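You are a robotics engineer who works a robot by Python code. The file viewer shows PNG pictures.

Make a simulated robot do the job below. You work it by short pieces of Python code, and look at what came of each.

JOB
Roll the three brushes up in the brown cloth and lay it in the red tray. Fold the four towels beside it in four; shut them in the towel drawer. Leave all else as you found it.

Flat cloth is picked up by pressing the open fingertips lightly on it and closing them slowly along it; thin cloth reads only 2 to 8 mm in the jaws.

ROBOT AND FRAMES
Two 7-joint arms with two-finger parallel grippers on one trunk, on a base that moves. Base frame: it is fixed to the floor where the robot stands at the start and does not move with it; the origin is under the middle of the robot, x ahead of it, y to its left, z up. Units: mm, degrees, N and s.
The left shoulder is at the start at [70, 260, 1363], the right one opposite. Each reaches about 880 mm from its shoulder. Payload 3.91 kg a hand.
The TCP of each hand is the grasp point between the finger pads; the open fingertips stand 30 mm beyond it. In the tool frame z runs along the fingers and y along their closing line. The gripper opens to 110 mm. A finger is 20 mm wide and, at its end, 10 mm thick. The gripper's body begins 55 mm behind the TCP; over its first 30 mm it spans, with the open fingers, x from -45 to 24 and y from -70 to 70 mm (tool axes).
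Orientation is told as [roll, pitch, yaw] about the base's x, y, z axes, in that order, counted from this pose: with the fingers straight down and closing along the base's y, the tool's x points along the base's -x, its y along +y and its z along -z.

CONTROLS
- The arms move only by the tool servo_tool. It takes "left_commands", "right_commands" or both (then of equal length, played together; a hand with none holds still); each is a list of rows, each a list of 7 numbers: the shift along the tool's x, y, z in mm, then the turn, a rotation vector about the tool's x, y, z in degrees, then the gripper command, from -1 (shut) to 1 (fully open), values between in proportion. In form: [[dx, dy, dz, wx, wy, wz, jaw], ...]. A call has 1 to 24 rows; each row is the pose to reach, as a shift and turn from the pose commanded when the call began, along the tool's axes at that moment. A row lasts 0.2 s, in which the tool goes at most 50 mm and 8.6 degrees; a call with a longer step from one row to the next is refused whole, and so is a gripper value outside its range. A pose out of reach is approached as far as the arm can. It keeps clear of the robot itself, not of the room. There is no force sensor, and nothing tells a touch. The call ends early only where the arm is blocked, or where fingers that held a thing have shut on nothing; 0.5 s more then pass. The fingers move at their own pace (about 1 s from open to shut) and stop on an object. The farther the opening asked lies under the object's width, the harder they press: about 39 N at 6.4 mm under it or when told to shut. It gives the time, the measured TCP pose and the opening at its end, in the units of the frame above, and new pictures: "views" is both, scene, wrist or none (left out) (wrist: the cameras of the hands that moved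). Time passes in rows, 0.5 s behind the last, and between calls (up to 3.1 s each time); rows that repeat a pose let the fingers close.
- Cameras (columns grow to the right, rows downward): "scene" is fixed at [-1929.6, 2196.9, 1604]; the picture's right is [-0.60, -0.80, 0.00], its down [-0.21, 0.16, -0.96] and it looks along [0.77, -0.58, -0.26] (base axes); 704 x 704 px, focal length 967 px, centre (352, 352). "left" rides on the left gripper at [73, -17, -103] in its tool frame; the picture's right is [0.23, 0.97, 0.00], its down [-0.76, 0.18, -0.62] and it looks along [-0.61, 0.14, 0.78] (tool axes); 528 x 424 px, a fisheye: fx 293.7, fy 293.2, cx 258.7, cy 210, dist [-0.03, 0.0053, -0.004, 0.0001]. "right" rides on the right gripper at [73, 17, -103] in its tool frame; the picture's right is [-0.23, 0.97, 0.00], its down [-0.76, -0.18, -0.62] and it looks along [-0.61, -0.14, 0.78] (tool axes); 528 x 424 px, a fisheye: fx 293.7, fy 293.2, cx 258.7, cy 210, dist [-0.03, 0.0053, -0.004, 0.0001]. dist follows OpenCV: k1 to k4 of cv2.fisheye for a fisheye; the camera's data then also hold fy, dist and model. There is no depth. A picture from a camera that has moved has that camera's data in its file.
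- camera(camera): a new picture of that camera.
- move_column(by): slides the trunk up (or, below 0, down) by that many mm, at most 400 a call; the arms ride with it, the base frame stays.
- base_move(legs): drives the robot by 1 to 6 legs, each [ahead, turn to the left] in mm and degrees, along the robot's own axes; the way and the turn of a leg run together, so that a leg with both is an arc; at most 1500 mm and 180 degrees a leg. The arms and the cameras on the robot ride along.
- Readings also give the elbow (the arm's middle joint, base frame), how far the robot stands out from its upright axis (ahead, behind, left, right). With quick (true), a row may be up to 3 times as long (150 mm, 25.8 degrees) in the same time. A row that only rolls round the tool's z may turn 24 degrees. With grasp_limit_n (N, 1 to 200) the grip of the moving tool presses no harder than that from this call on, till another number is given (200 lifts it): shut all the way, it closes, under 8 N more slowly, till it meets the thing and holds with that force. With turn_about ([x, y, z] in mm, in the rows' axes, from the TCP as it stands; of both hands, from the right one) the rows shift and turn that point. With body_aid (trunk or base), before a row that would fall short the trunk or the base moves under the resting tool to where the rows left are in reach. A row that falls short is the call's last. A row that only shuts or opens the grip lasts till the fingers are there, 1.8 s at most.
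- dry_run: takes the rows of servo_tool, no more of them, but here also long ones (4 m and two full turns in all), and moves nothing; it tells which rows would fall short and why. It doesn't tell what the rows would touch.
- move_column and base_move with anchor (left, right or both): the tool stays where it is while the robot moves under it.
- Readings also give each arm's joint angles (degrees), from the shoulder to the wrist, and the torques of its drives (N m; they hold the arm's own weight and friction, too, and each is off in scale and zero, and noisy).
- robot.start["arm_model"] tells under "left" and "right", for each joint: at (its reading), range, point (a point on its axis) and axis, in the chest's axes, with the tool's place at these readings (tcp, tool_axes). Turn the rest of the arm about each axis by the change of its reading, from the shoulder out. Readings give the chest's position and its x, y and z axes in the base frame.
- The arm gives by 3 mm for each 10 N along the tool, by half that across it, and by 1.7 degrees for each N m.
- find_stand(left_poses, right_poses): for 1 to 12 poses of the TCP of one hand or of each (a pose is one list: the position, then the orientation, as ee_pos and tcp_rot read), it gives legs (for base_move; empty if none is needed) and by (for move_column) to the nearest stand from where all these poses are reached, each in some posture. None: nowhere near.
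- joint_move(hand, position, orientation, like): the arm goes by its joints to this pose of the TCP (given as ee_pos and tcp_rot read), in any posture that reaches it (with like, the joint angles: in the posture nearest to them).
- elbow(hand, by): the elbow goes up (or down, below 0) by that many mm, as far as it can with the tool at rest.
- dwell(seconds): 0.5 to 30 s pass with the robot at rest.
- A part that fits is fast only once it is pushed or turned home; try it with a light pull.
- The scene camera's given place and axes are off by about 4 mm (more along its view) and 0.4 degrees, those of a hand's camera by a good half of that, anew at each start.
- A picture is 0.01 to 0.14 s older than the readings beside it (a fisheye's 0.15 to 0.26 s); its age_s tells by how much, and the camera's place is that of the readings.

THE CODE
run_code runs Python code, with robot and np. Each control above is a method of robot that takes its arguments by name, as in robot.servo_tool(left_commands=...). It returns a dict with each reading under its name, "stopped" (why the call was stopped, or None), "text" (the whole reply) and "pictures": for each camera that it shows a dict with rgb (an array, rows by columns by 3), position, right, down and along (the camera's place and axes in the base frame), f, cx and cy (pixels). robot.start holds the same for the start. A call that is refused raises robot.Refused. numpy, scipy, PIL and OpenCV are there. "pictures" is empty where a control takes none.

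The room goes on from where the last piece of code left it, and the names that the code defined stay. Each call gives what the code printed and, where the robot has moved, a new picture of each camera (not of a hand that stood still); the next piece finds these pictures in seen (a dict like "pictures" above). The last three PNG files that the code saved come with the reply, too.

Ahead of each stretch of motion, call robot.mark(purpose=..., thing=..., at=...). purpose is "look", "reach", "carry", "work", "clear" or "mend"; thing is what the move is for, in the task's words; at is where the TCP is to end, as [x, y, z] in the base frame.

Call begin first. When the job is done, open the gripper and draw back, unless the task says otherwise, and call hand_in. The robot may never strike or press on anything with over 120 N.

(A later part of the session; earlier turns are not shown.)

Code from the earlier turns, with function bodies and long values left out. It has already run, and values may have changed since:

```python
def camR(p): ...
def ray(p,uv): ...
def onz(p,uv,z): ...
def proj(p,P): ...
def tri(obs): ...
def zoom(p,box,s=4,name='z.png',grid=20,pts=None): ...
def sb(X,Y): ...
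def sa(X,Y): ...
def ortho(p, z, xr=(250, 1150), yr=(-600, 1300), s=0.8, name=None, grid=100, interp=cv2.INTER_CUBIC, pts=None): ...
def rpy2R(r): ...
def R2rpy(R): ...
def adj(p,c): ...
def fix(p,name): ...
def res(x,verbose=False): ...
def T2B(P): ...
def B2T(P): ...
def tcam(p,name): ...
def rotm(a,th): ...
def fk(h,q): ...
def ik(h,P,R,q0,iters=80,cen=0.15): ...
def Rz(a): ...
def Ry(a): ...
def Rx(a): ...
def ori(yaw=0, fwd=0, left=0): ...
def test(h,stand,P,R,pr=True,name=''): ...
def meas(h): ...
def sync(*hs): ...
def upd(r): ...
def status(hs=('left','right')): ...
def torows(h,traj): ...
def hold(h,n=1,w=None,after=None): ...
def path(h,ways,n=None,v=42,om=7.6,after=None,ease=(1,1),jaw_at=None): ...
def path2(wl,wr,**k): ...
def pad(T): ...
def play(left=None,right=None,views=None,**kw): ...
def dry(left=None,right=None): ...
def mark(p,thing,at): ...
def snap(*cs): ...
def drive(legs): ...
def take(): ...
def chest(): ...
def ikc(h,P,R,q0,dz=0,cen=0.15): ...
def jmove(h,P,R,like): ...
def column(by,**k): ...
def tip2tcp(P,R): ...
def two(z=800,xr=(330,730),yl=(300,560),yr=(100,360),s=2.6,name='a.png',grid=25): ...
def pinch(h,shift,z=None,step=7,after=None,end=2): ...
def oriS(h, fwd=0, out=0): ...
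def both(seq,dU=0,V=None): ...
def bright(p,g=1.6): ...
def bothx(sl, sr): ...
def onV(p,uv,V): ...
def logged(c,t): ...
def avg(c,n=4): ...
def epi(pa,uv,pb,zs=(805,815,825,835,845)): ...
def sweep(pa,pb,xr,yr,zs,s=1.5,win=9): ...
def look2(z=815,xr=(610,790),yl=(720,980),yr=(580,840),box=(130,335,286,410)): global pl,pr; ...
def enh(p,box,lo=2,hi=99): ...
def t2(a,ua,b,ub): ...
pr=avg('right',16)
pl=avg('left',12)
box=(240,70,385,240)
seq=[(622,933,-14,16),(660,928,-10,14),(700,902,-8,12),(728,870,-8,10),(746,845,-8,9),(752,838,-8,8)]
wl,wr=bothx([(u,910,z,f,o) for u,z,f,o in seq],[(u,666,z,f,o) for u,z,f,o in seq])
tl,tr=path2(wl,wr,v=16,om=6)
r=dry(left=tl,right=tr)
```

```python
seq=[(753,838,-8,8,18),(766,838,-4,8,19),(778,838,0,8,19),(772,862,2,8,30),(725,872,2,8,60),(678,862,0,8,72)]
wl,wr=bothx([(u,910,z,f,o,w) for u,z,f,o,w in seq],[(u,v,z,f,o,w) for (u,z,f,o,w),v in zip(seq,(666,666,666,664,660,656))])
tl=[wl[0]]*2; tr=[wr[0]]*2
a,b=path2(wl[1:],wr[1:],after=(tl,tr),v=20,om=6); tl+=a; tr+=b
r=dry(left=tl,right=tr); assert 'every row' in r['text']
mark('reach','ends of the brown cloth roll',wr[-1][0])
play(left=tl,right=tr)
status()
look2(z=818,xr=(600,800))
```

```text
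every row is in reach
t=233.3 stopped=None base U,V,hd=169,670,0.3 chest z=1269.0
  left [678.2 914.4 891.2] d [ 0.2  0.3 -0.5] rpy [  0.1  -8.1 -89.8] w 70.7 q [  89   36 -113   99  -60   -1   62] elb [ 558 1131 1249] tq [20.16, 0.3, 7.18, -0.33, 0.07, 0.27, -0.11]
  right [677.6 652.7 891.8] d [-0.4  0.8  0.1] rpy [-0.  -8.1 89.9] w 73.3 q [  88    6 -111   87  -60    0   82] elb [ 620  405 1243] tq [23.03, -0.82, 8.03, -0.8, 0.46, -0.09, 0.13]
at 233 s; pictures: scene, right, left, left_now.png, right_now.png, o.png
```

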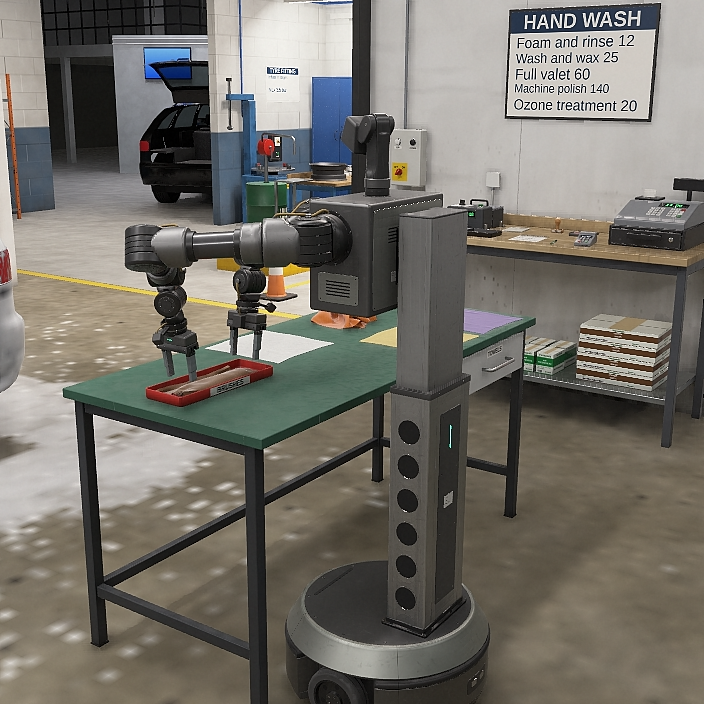

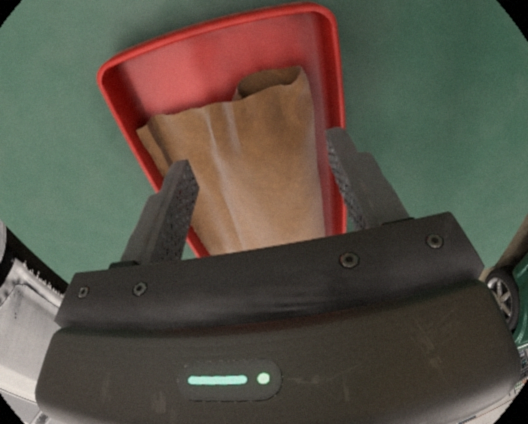

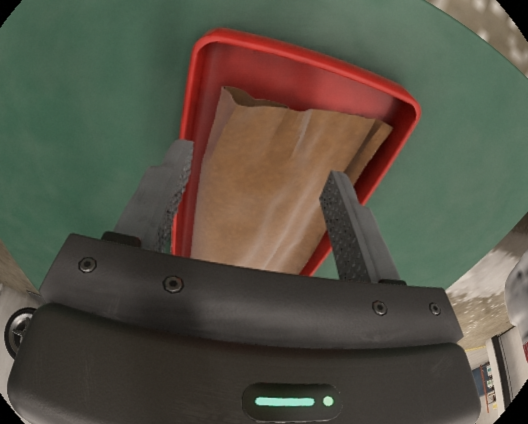

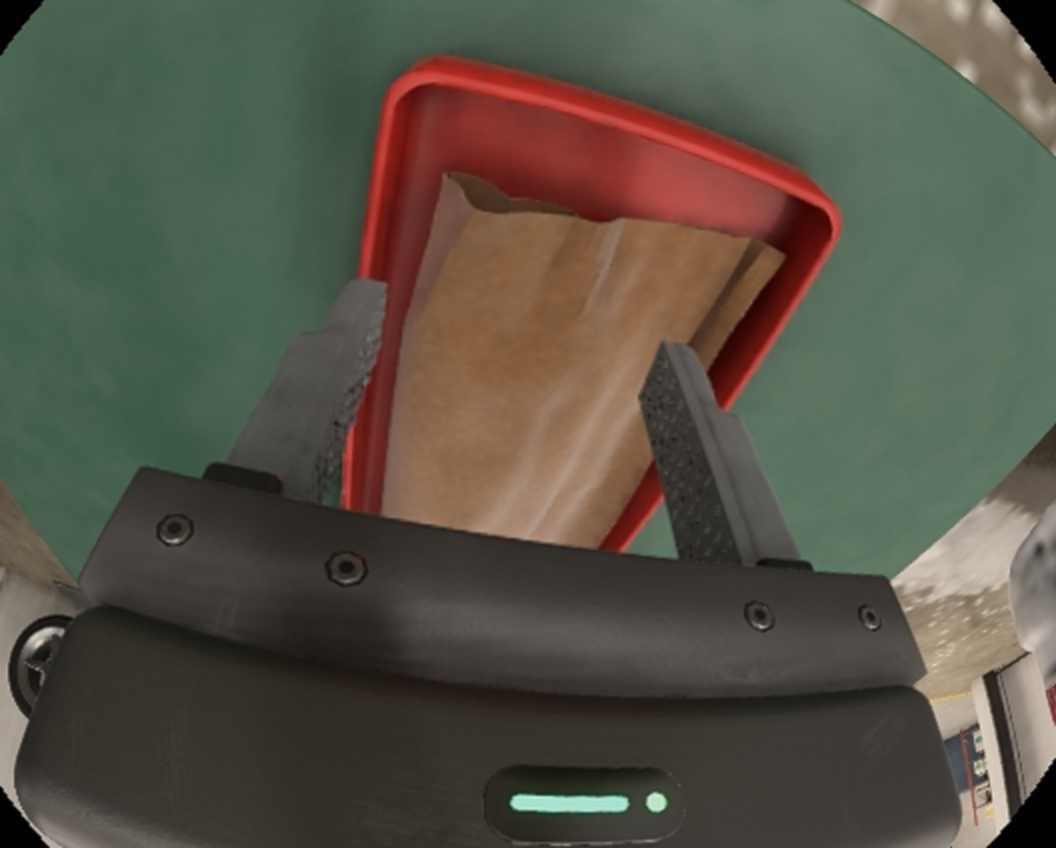

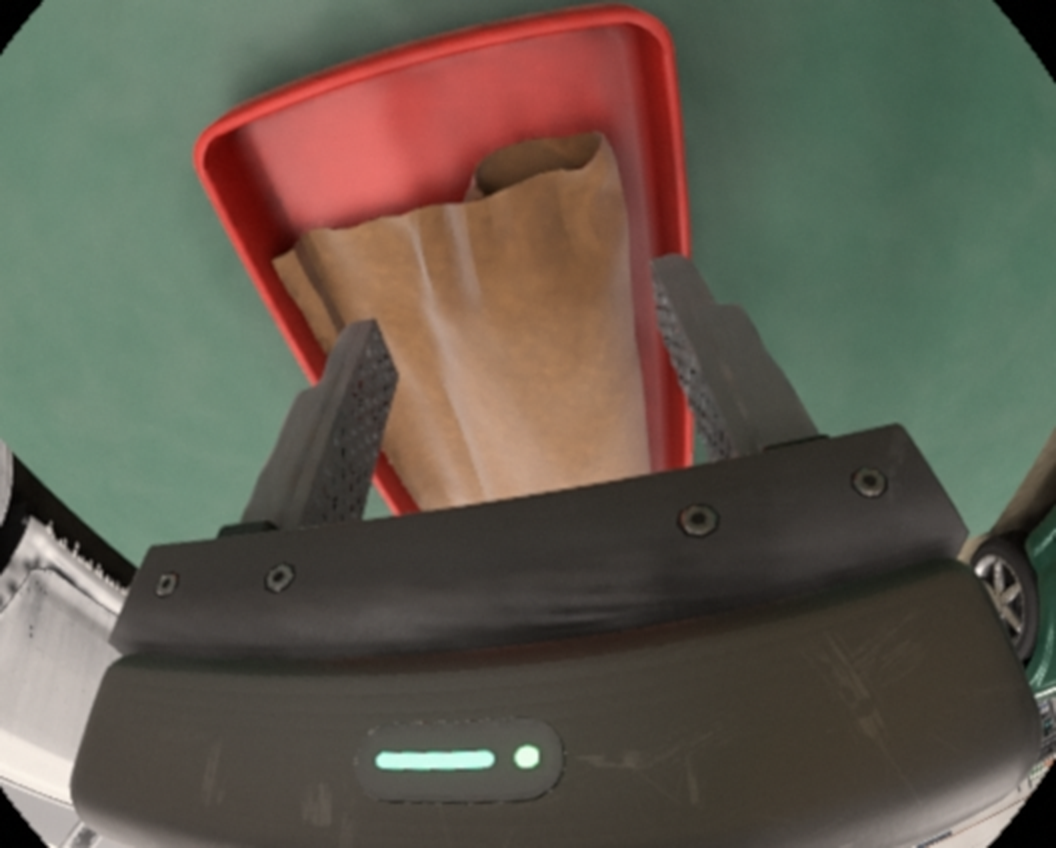

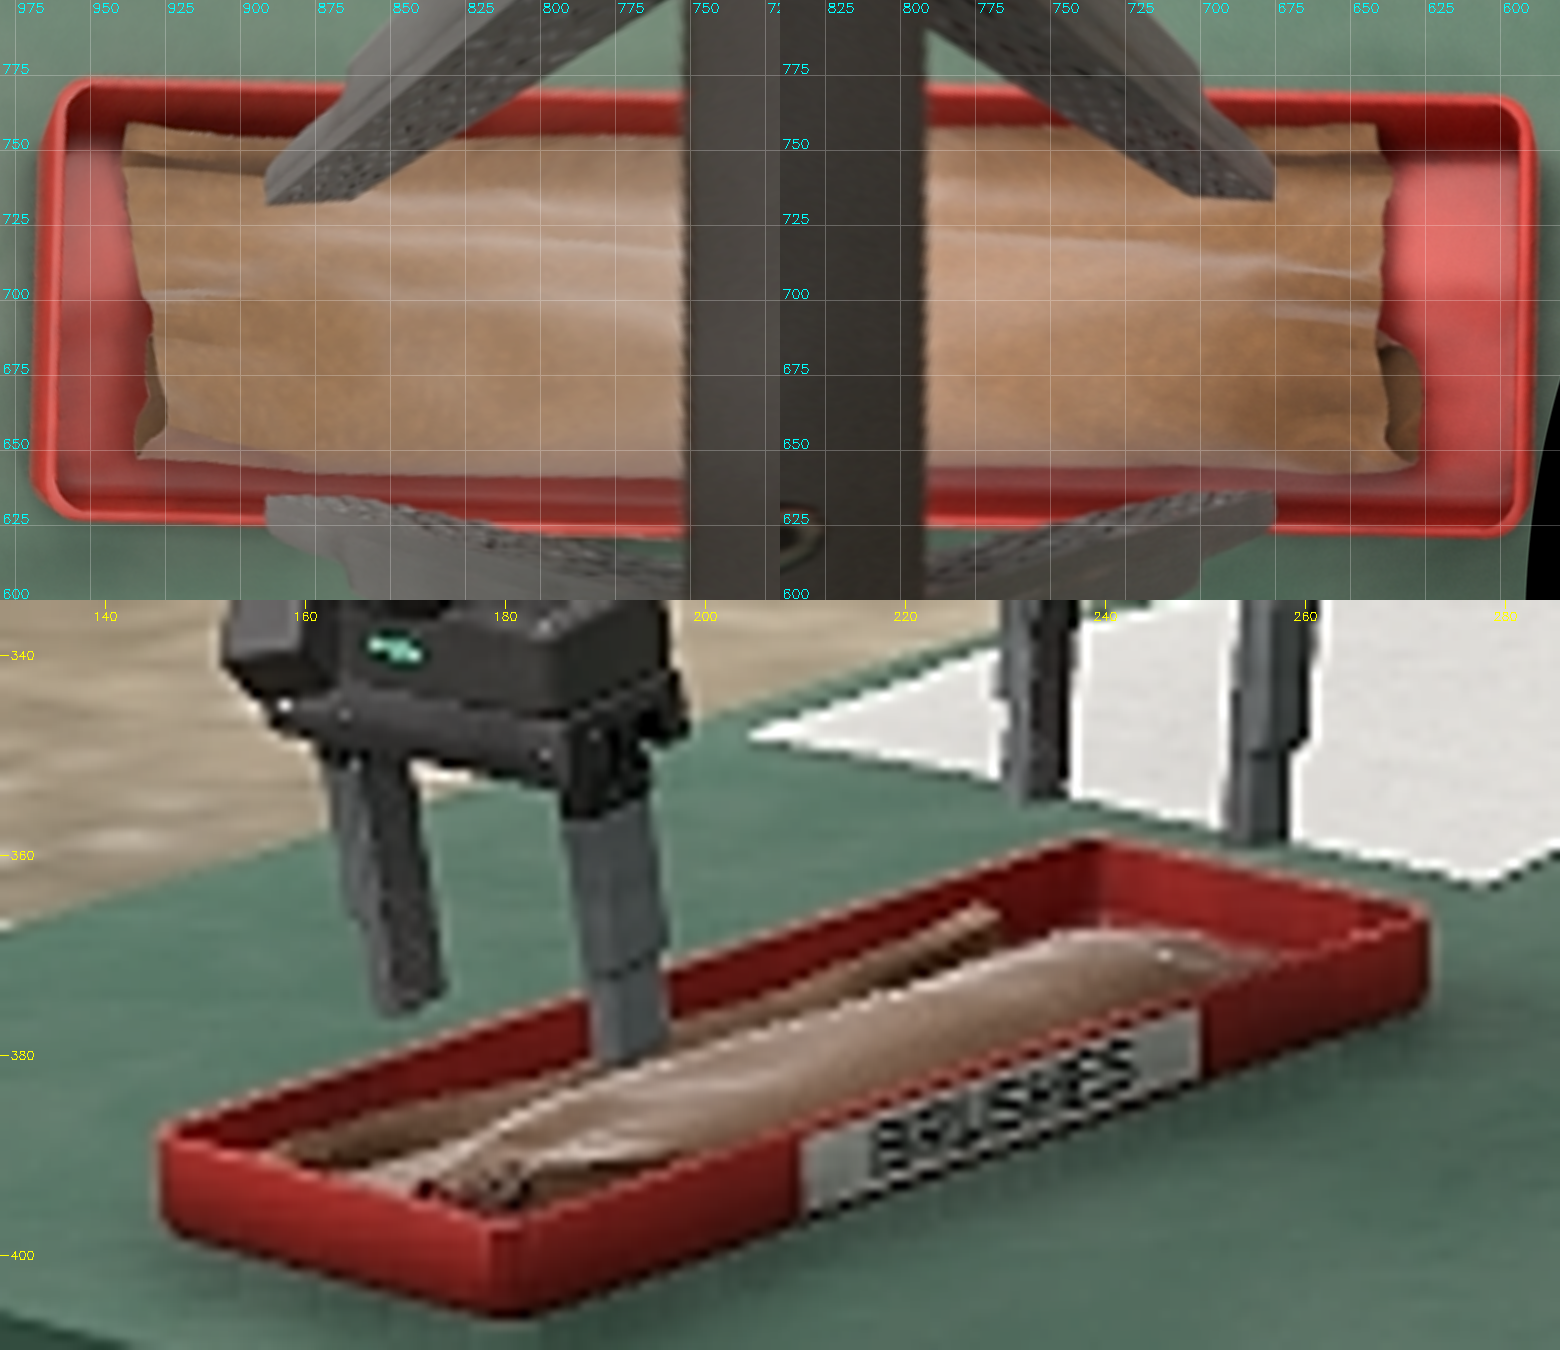

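```python
wl,wr=bothx([(673,913,835,0,6,57),(673,913,805.6,0,4,57)],[(670,654,835,0,5,58),(670,654,805.6,0,4,58)])
tl,tr=path2(wl,wr,v=18)
tl+=pinch('left',[-2,0,0],after=tl,step=9,end=3); tr+=pinch('right',[2,0,0],after=tr,step=9,end=3)
r=dry(left=tl,right=tr); assert 'every row' in r['text']
mark('reach','ends of the brown cloth roll',wr[-1][0])
play(left=tl,right=tr)
status()
look2(z=818,xr=(600,800))
```

```text
every row is in reach
t=243.3 stopped=None base U,V,hd=169,670,0.3 chest z=1269.0
  left [670.5 915.2 836.3] d [-0.5  0.1  0.8] rpy [  0.2  -4.1 -89.9] w 3.3 q [  84   32 -116   95  -57   -6   61] elb [ 567 1109 1218] tq [19.94, 1.45, 5.85, -0.31, -0.33, 0.09, -0.08]
  right [671.7 652.8 836.3] d [-0.3  0.9  0.8] rpy [-0.2 -4.2 90. ] w 7.0 q [  83    1 -116   81  -59   -2   80] elb [ 615  433 1209] tq [22.19, -1.21, 7.01, -0.82, -0.13, -0.04, -0.01]
at 243 s; pictures: scene, right, left, left_now.png, right_now.png, o.png
```

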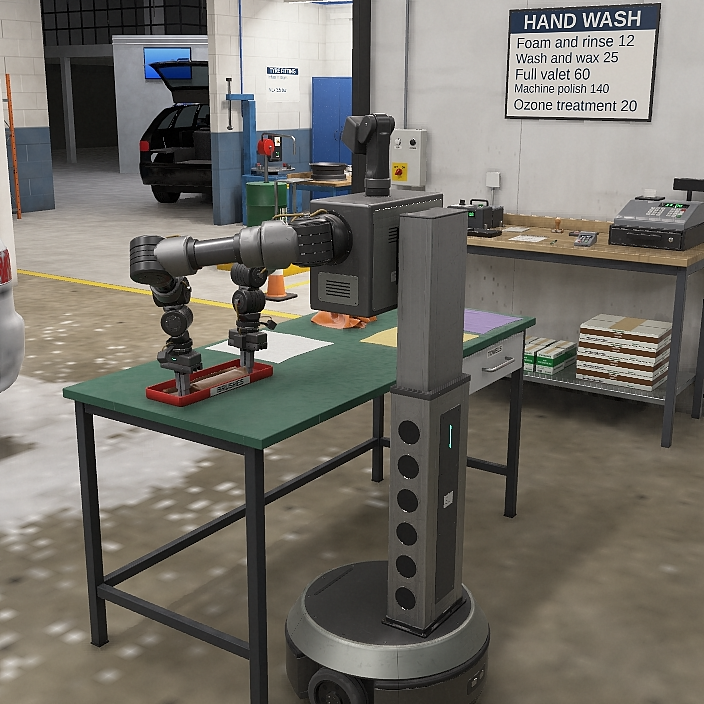

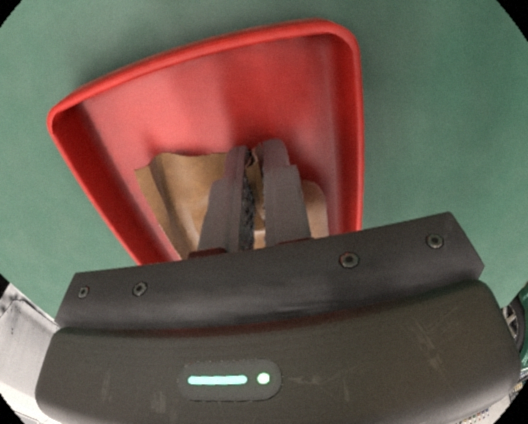

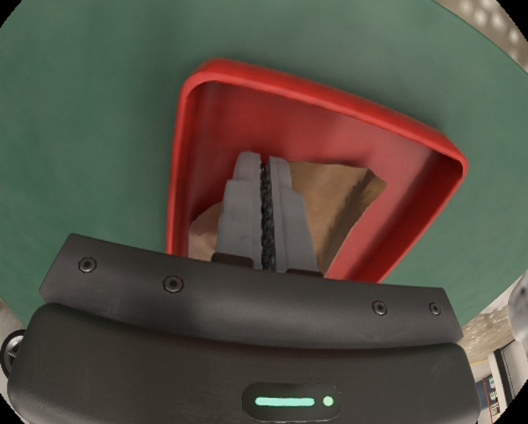

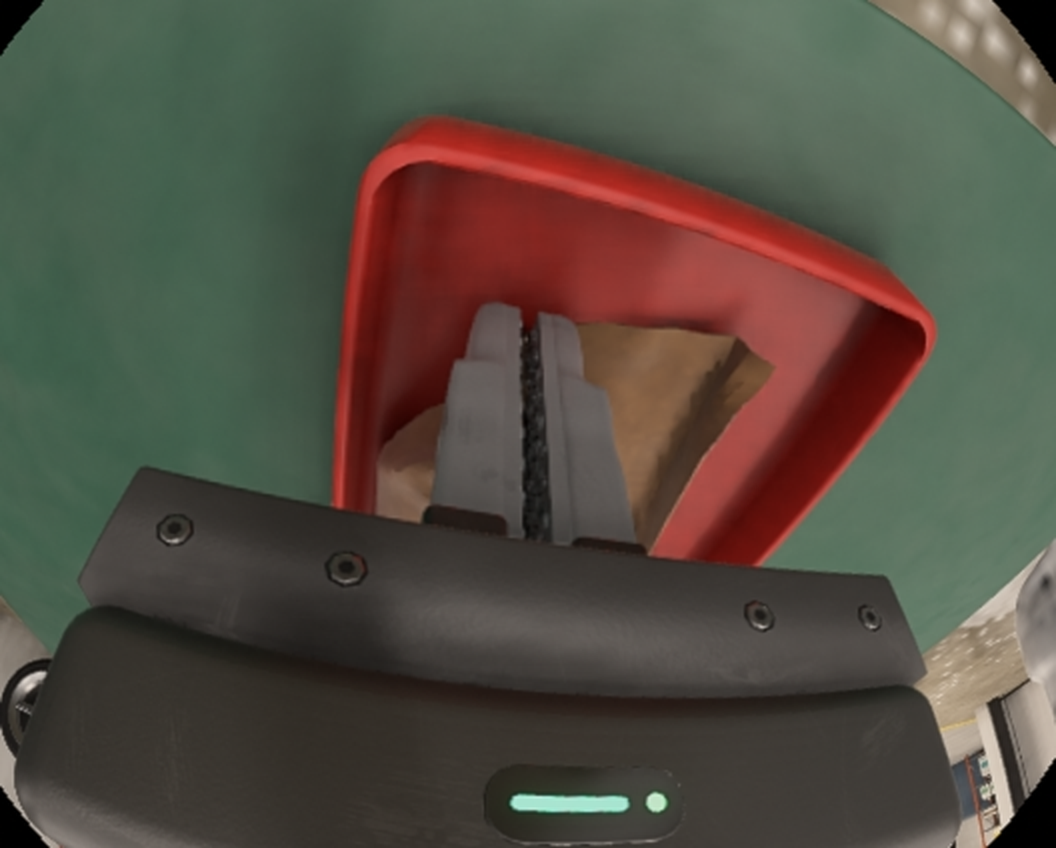

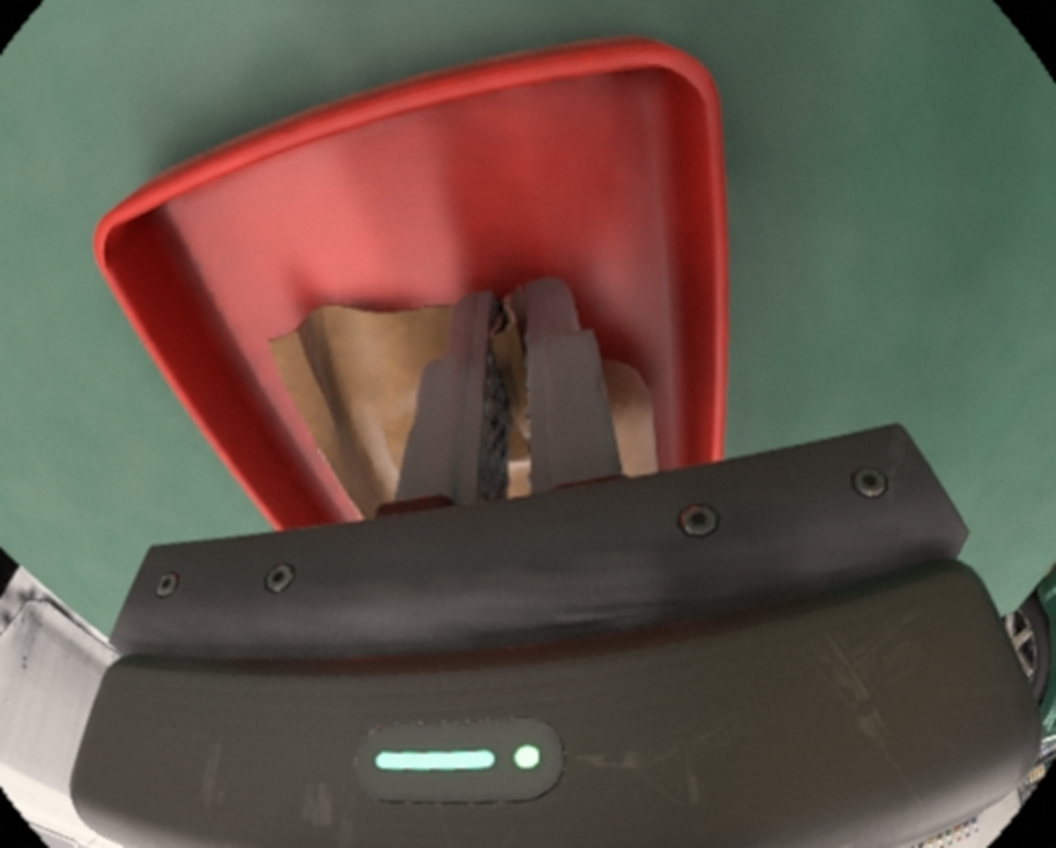

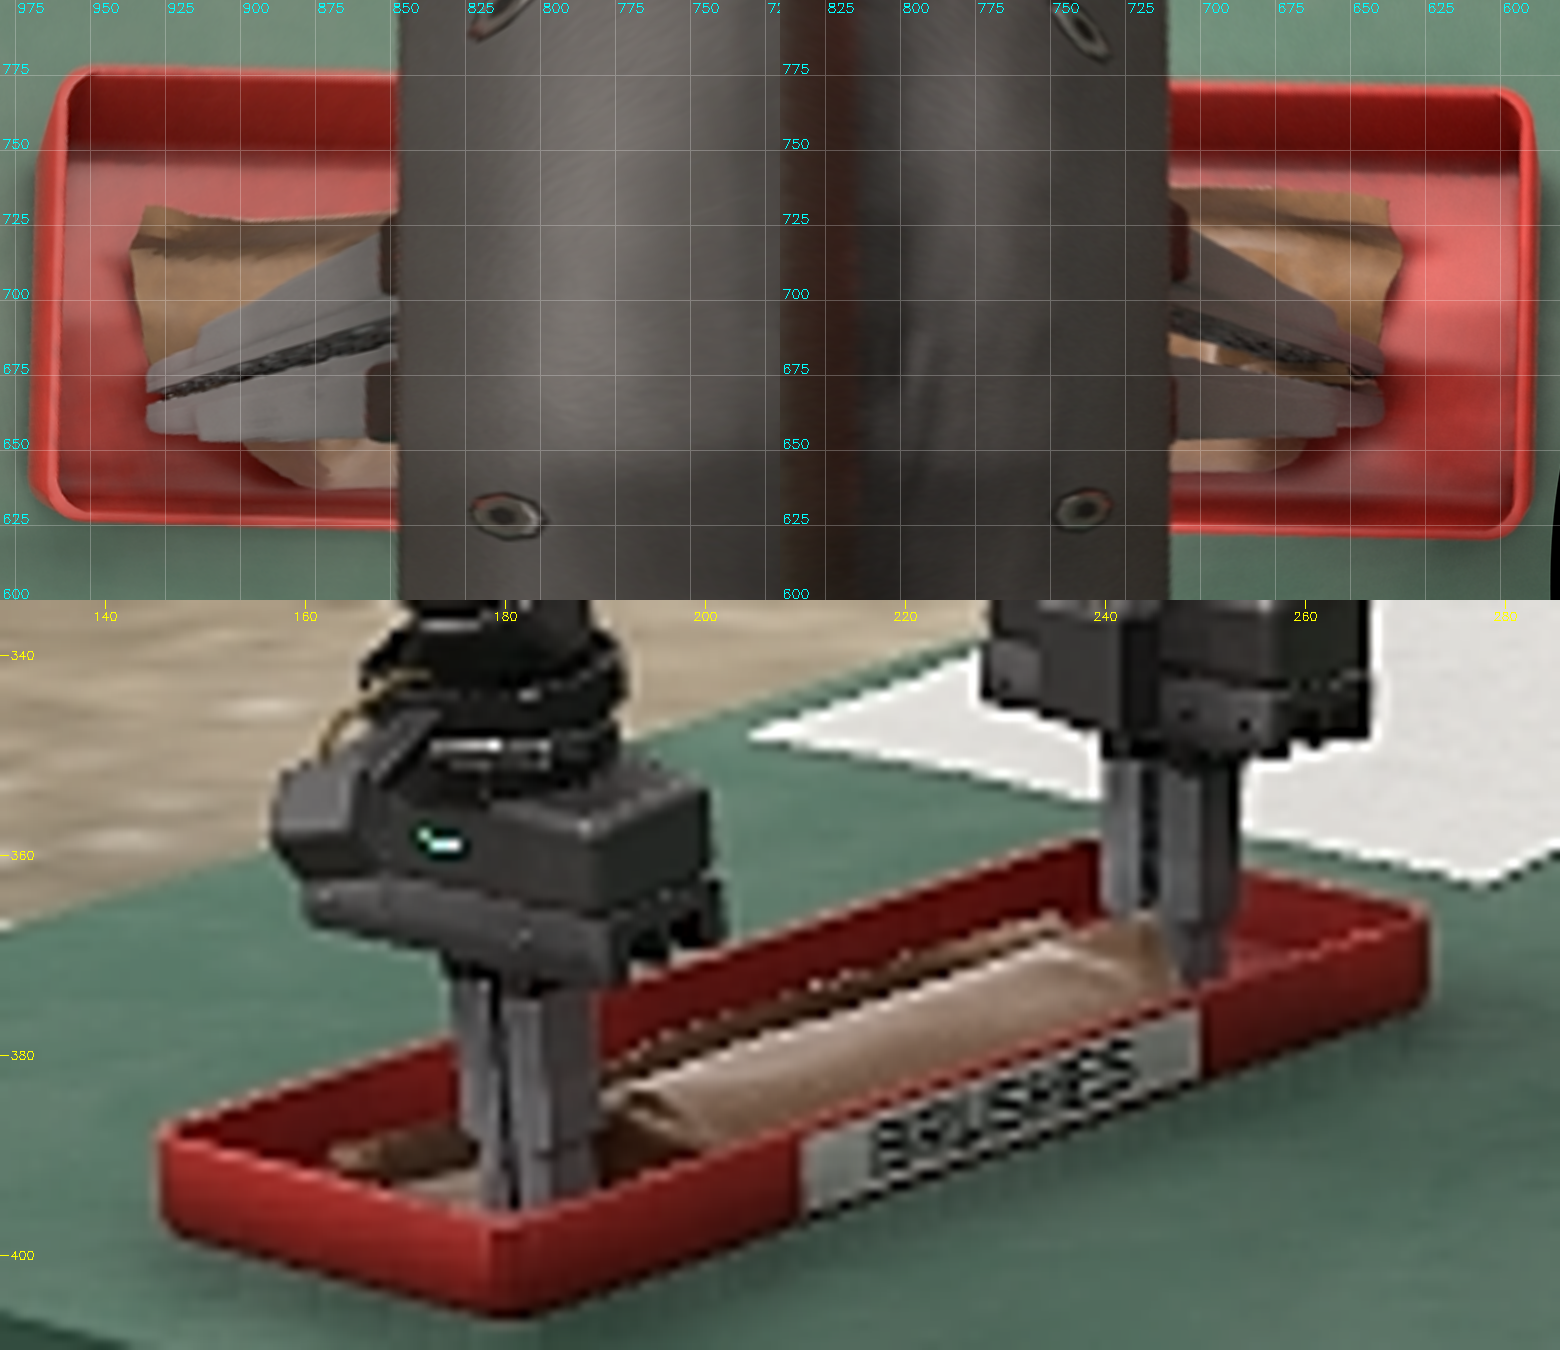

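```python
wl,wr=bothx([(671,914,825,0,6),(669,914,855,0,10),(660,914,886,0,12)],[(672,653,825,0,6),(670,653,855,0,10),(660,653,886,0,12)])
tl,tr=path2(wl,wr,v=11)
r=dry(left=tl,right=tr); assert 'every row' in r['text']
mark('carry','brown cloth roll',wr[-1][0])
play(left=tl,right=tr)
status()
look2(z=860,xr=(600,800),box=(130,325,286,410))
```

```text
every row is in reach
t=245.5 stopped=None base U,V,hd=169,670,0.3 chest z=1267.9
  left [660.  920.9 914.6] d [-0.   0.6 -0.7] rpy [ -0.2 -12.2 -89.8] w 3.0 q [  91   41 -112  105  -58    1   63] elb [ 540 1159 1262] tq [19.49, 0.74, 7.45, -0.11, 0.16, 0.32, -0.08]
  right [660.1 647.5 915.5] d [0.1 0.8 0.2] rpy [  0.2 -11.7  89.9] w 6.7 q [  90   10 -110   96  -59   -1   86] elb [ 618  377 1256] tq [22.56, -0.64, 8.4, -0.77, 0.41, 0.01, 0.06]
at 246 s; pictures: scene, right, left, left_now.png, right_now.png, o.png
```

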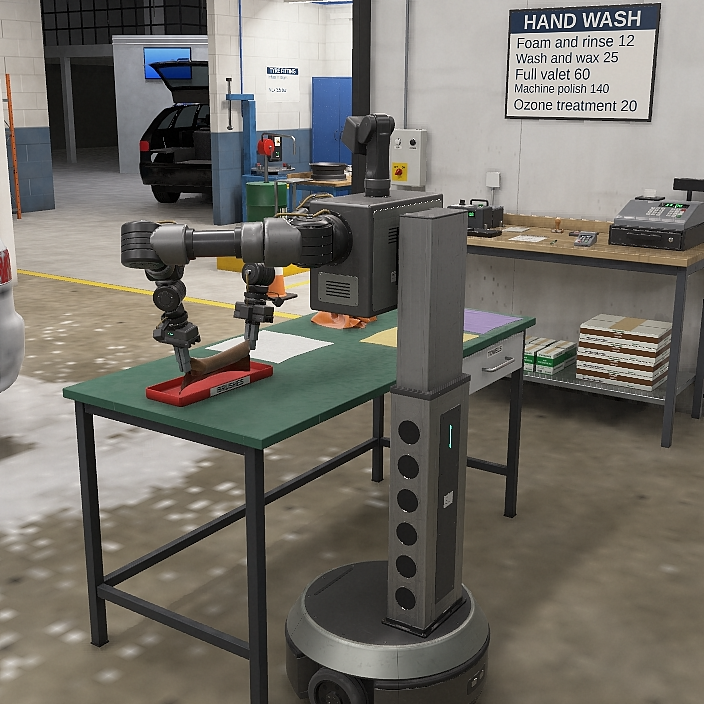

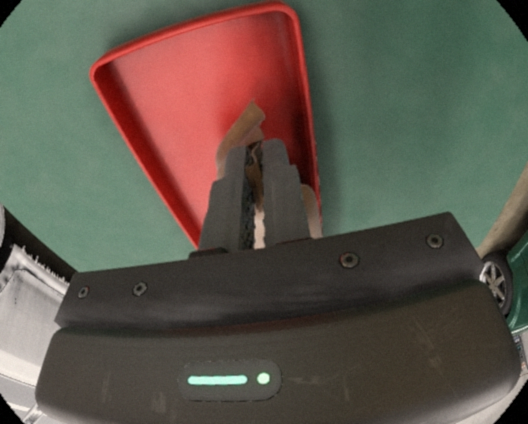

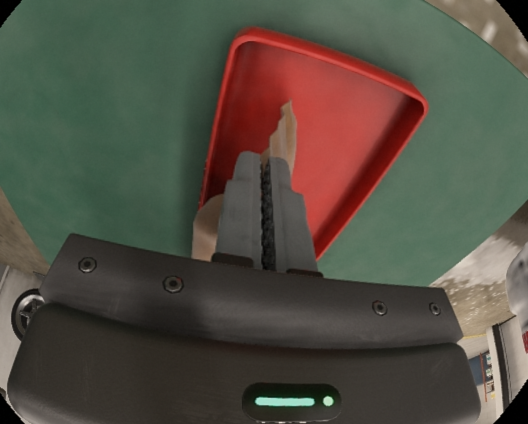

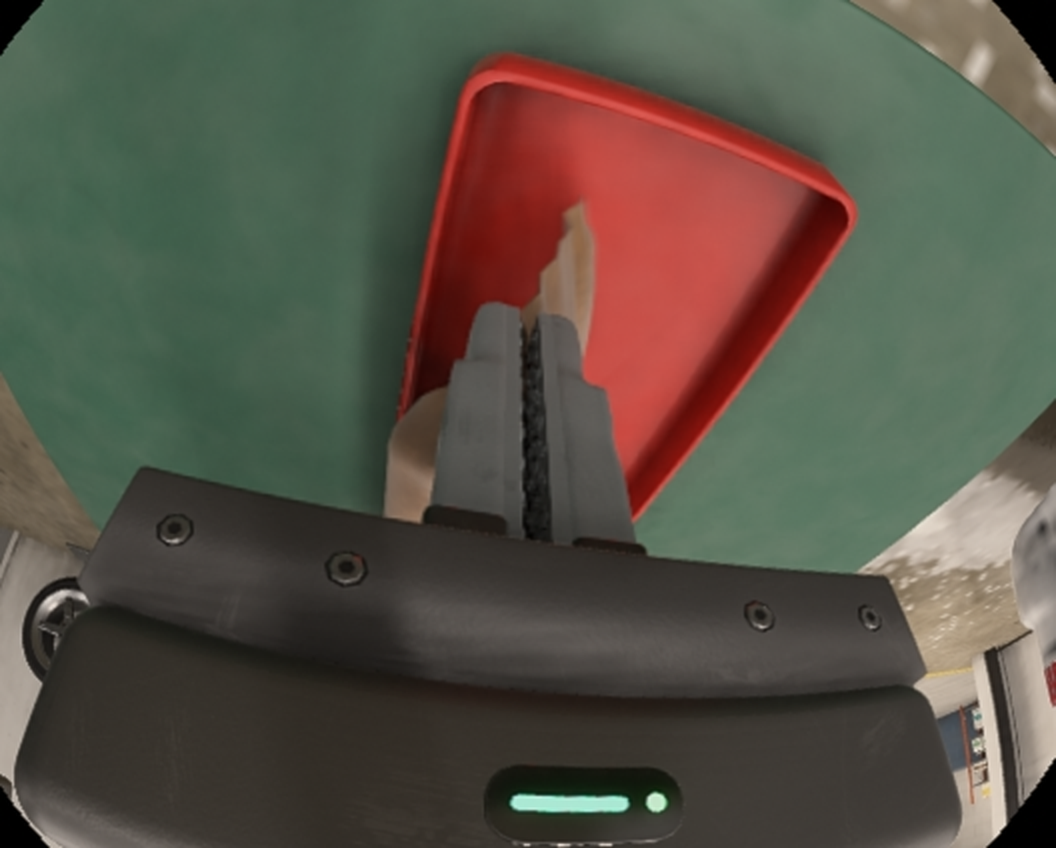

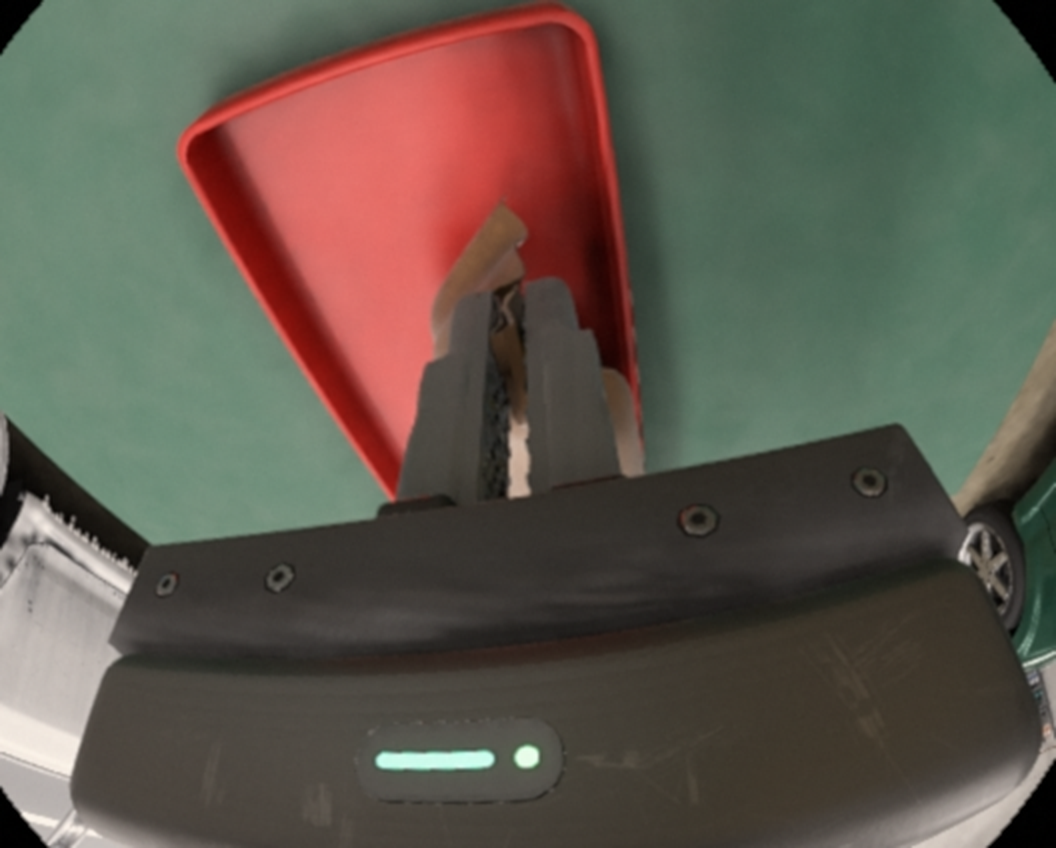

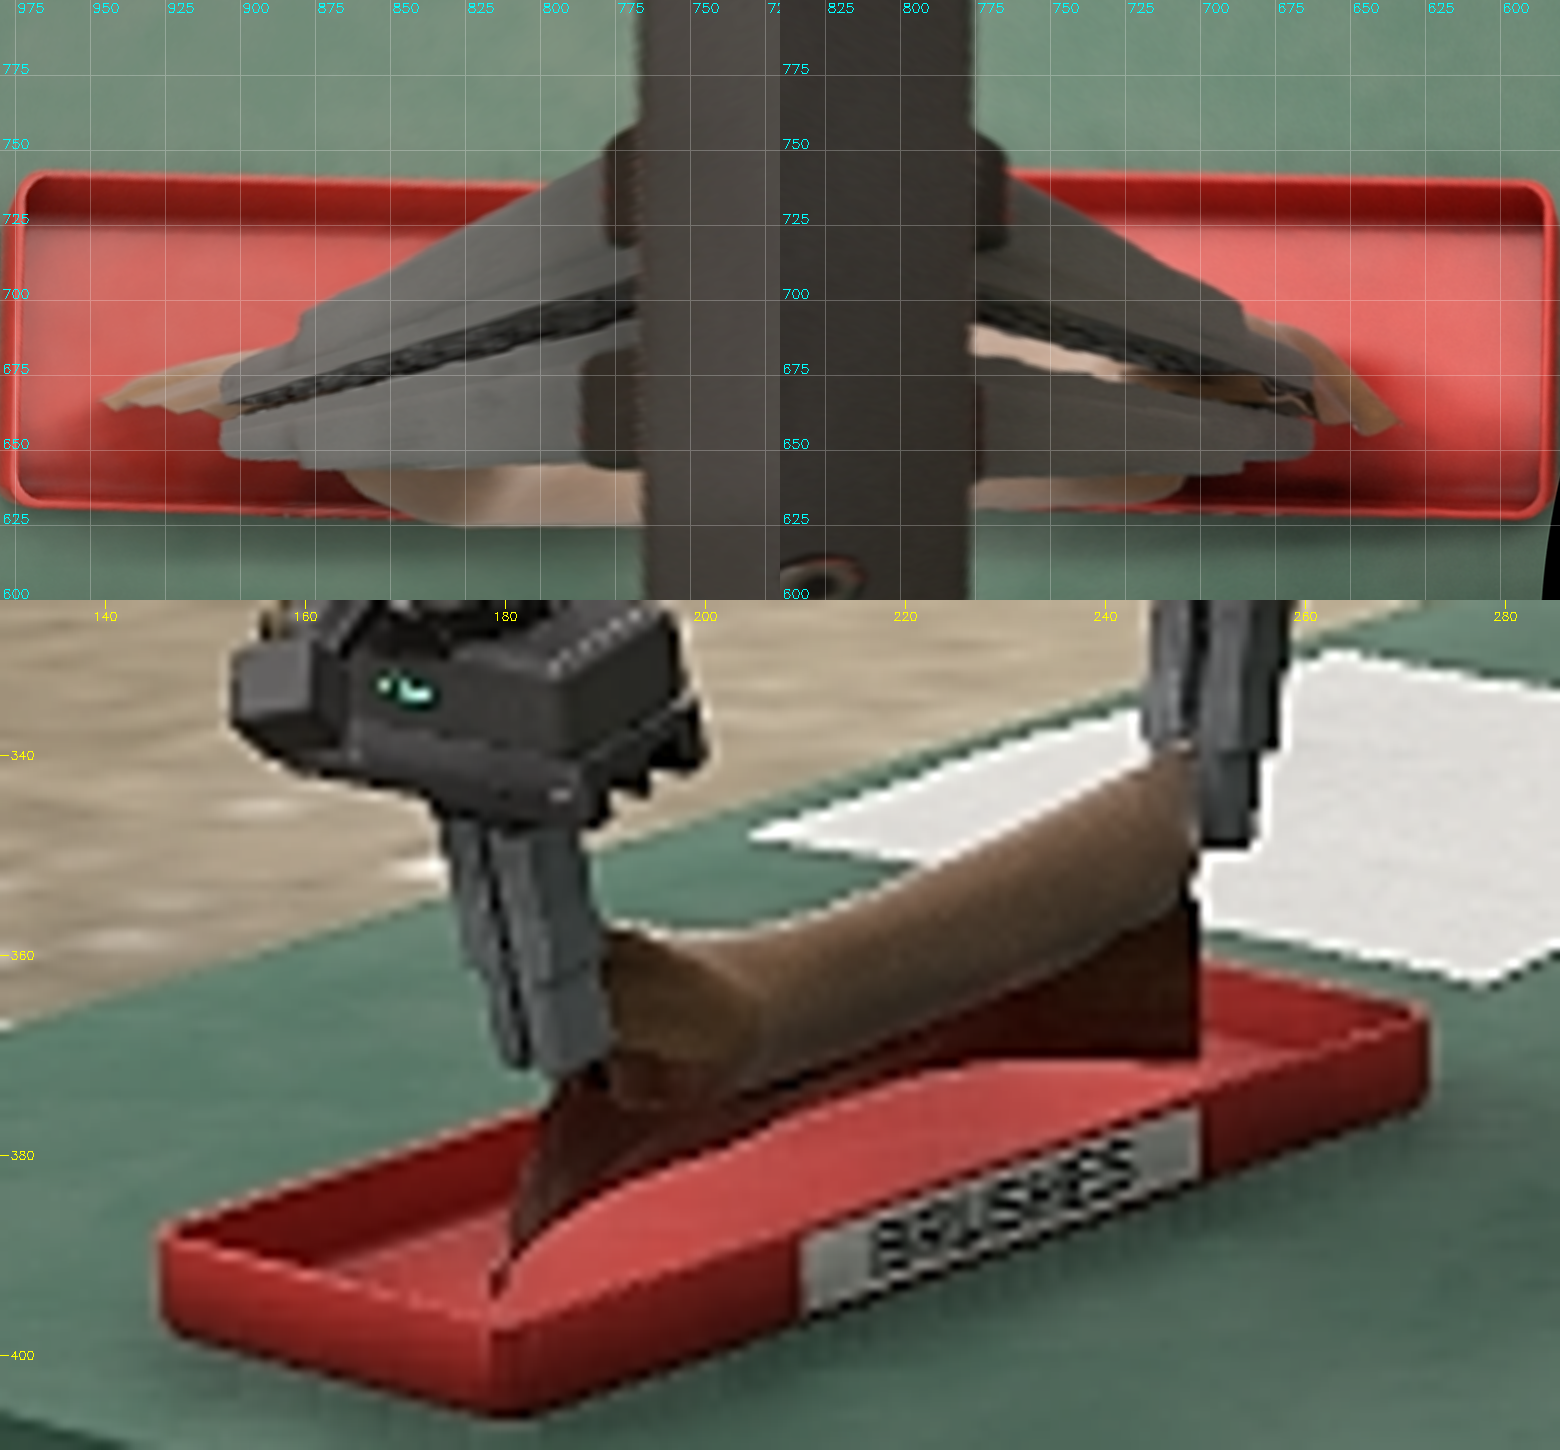

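```python
seq=[(622,892,0,12),(590,884,-2,12),(582,860,-4,11),(600,850,-6,10),(640,848,-8,9),(668,843,-8,8),(690,828,-8,7),(705,815,-6,6),(711,811,-4,6)]
wl,wr=bothx([(u,914,z,f,o) for u,z,f,o in seq],[(u-1,653,z,f,o) for u,z,f,o in seq])
tl,tr=path2(wl,wr,v=13,om=6)
r=dry(left=tl,right=tr); assert 'every row' in r['text']
print(len(tl))
mark('carry','brown cloth roll',wr[-1][0])
play(left=tl,right=tr)
status()
look2(z=815,xr=(600,800))
```

```text
every row is in reach
21
t=251.1 stopped=None base U,V,hd=169,670,0.3 chest z=1269.2
  left [712.7 916.8 841. ] d [-0.3 -0.3  0.2] rpy [ -3.9  -6.2 -89.8] w 3.0 q [  84   28 -116   81  -58    6   54] elb [ 579 1086 1220] tq [21.38, 1.68, 6.12, -0.83, -0.14, 0.1, -0.01]
  right [712.1 650.6 841.8] d [-0.   0.7  1. ] rpy [ 3.9 -5.9 89.6] w 6.7 q [  83    0 -116   67  -59    9   71] elb [ 614  444 1210] tq [23.02, -1.82, 6.11, -2.35, 0.07, 0.06, 0.06]
at 251 s; pictures: scene, right, left, left_now.png, right_now.png, o.png
```

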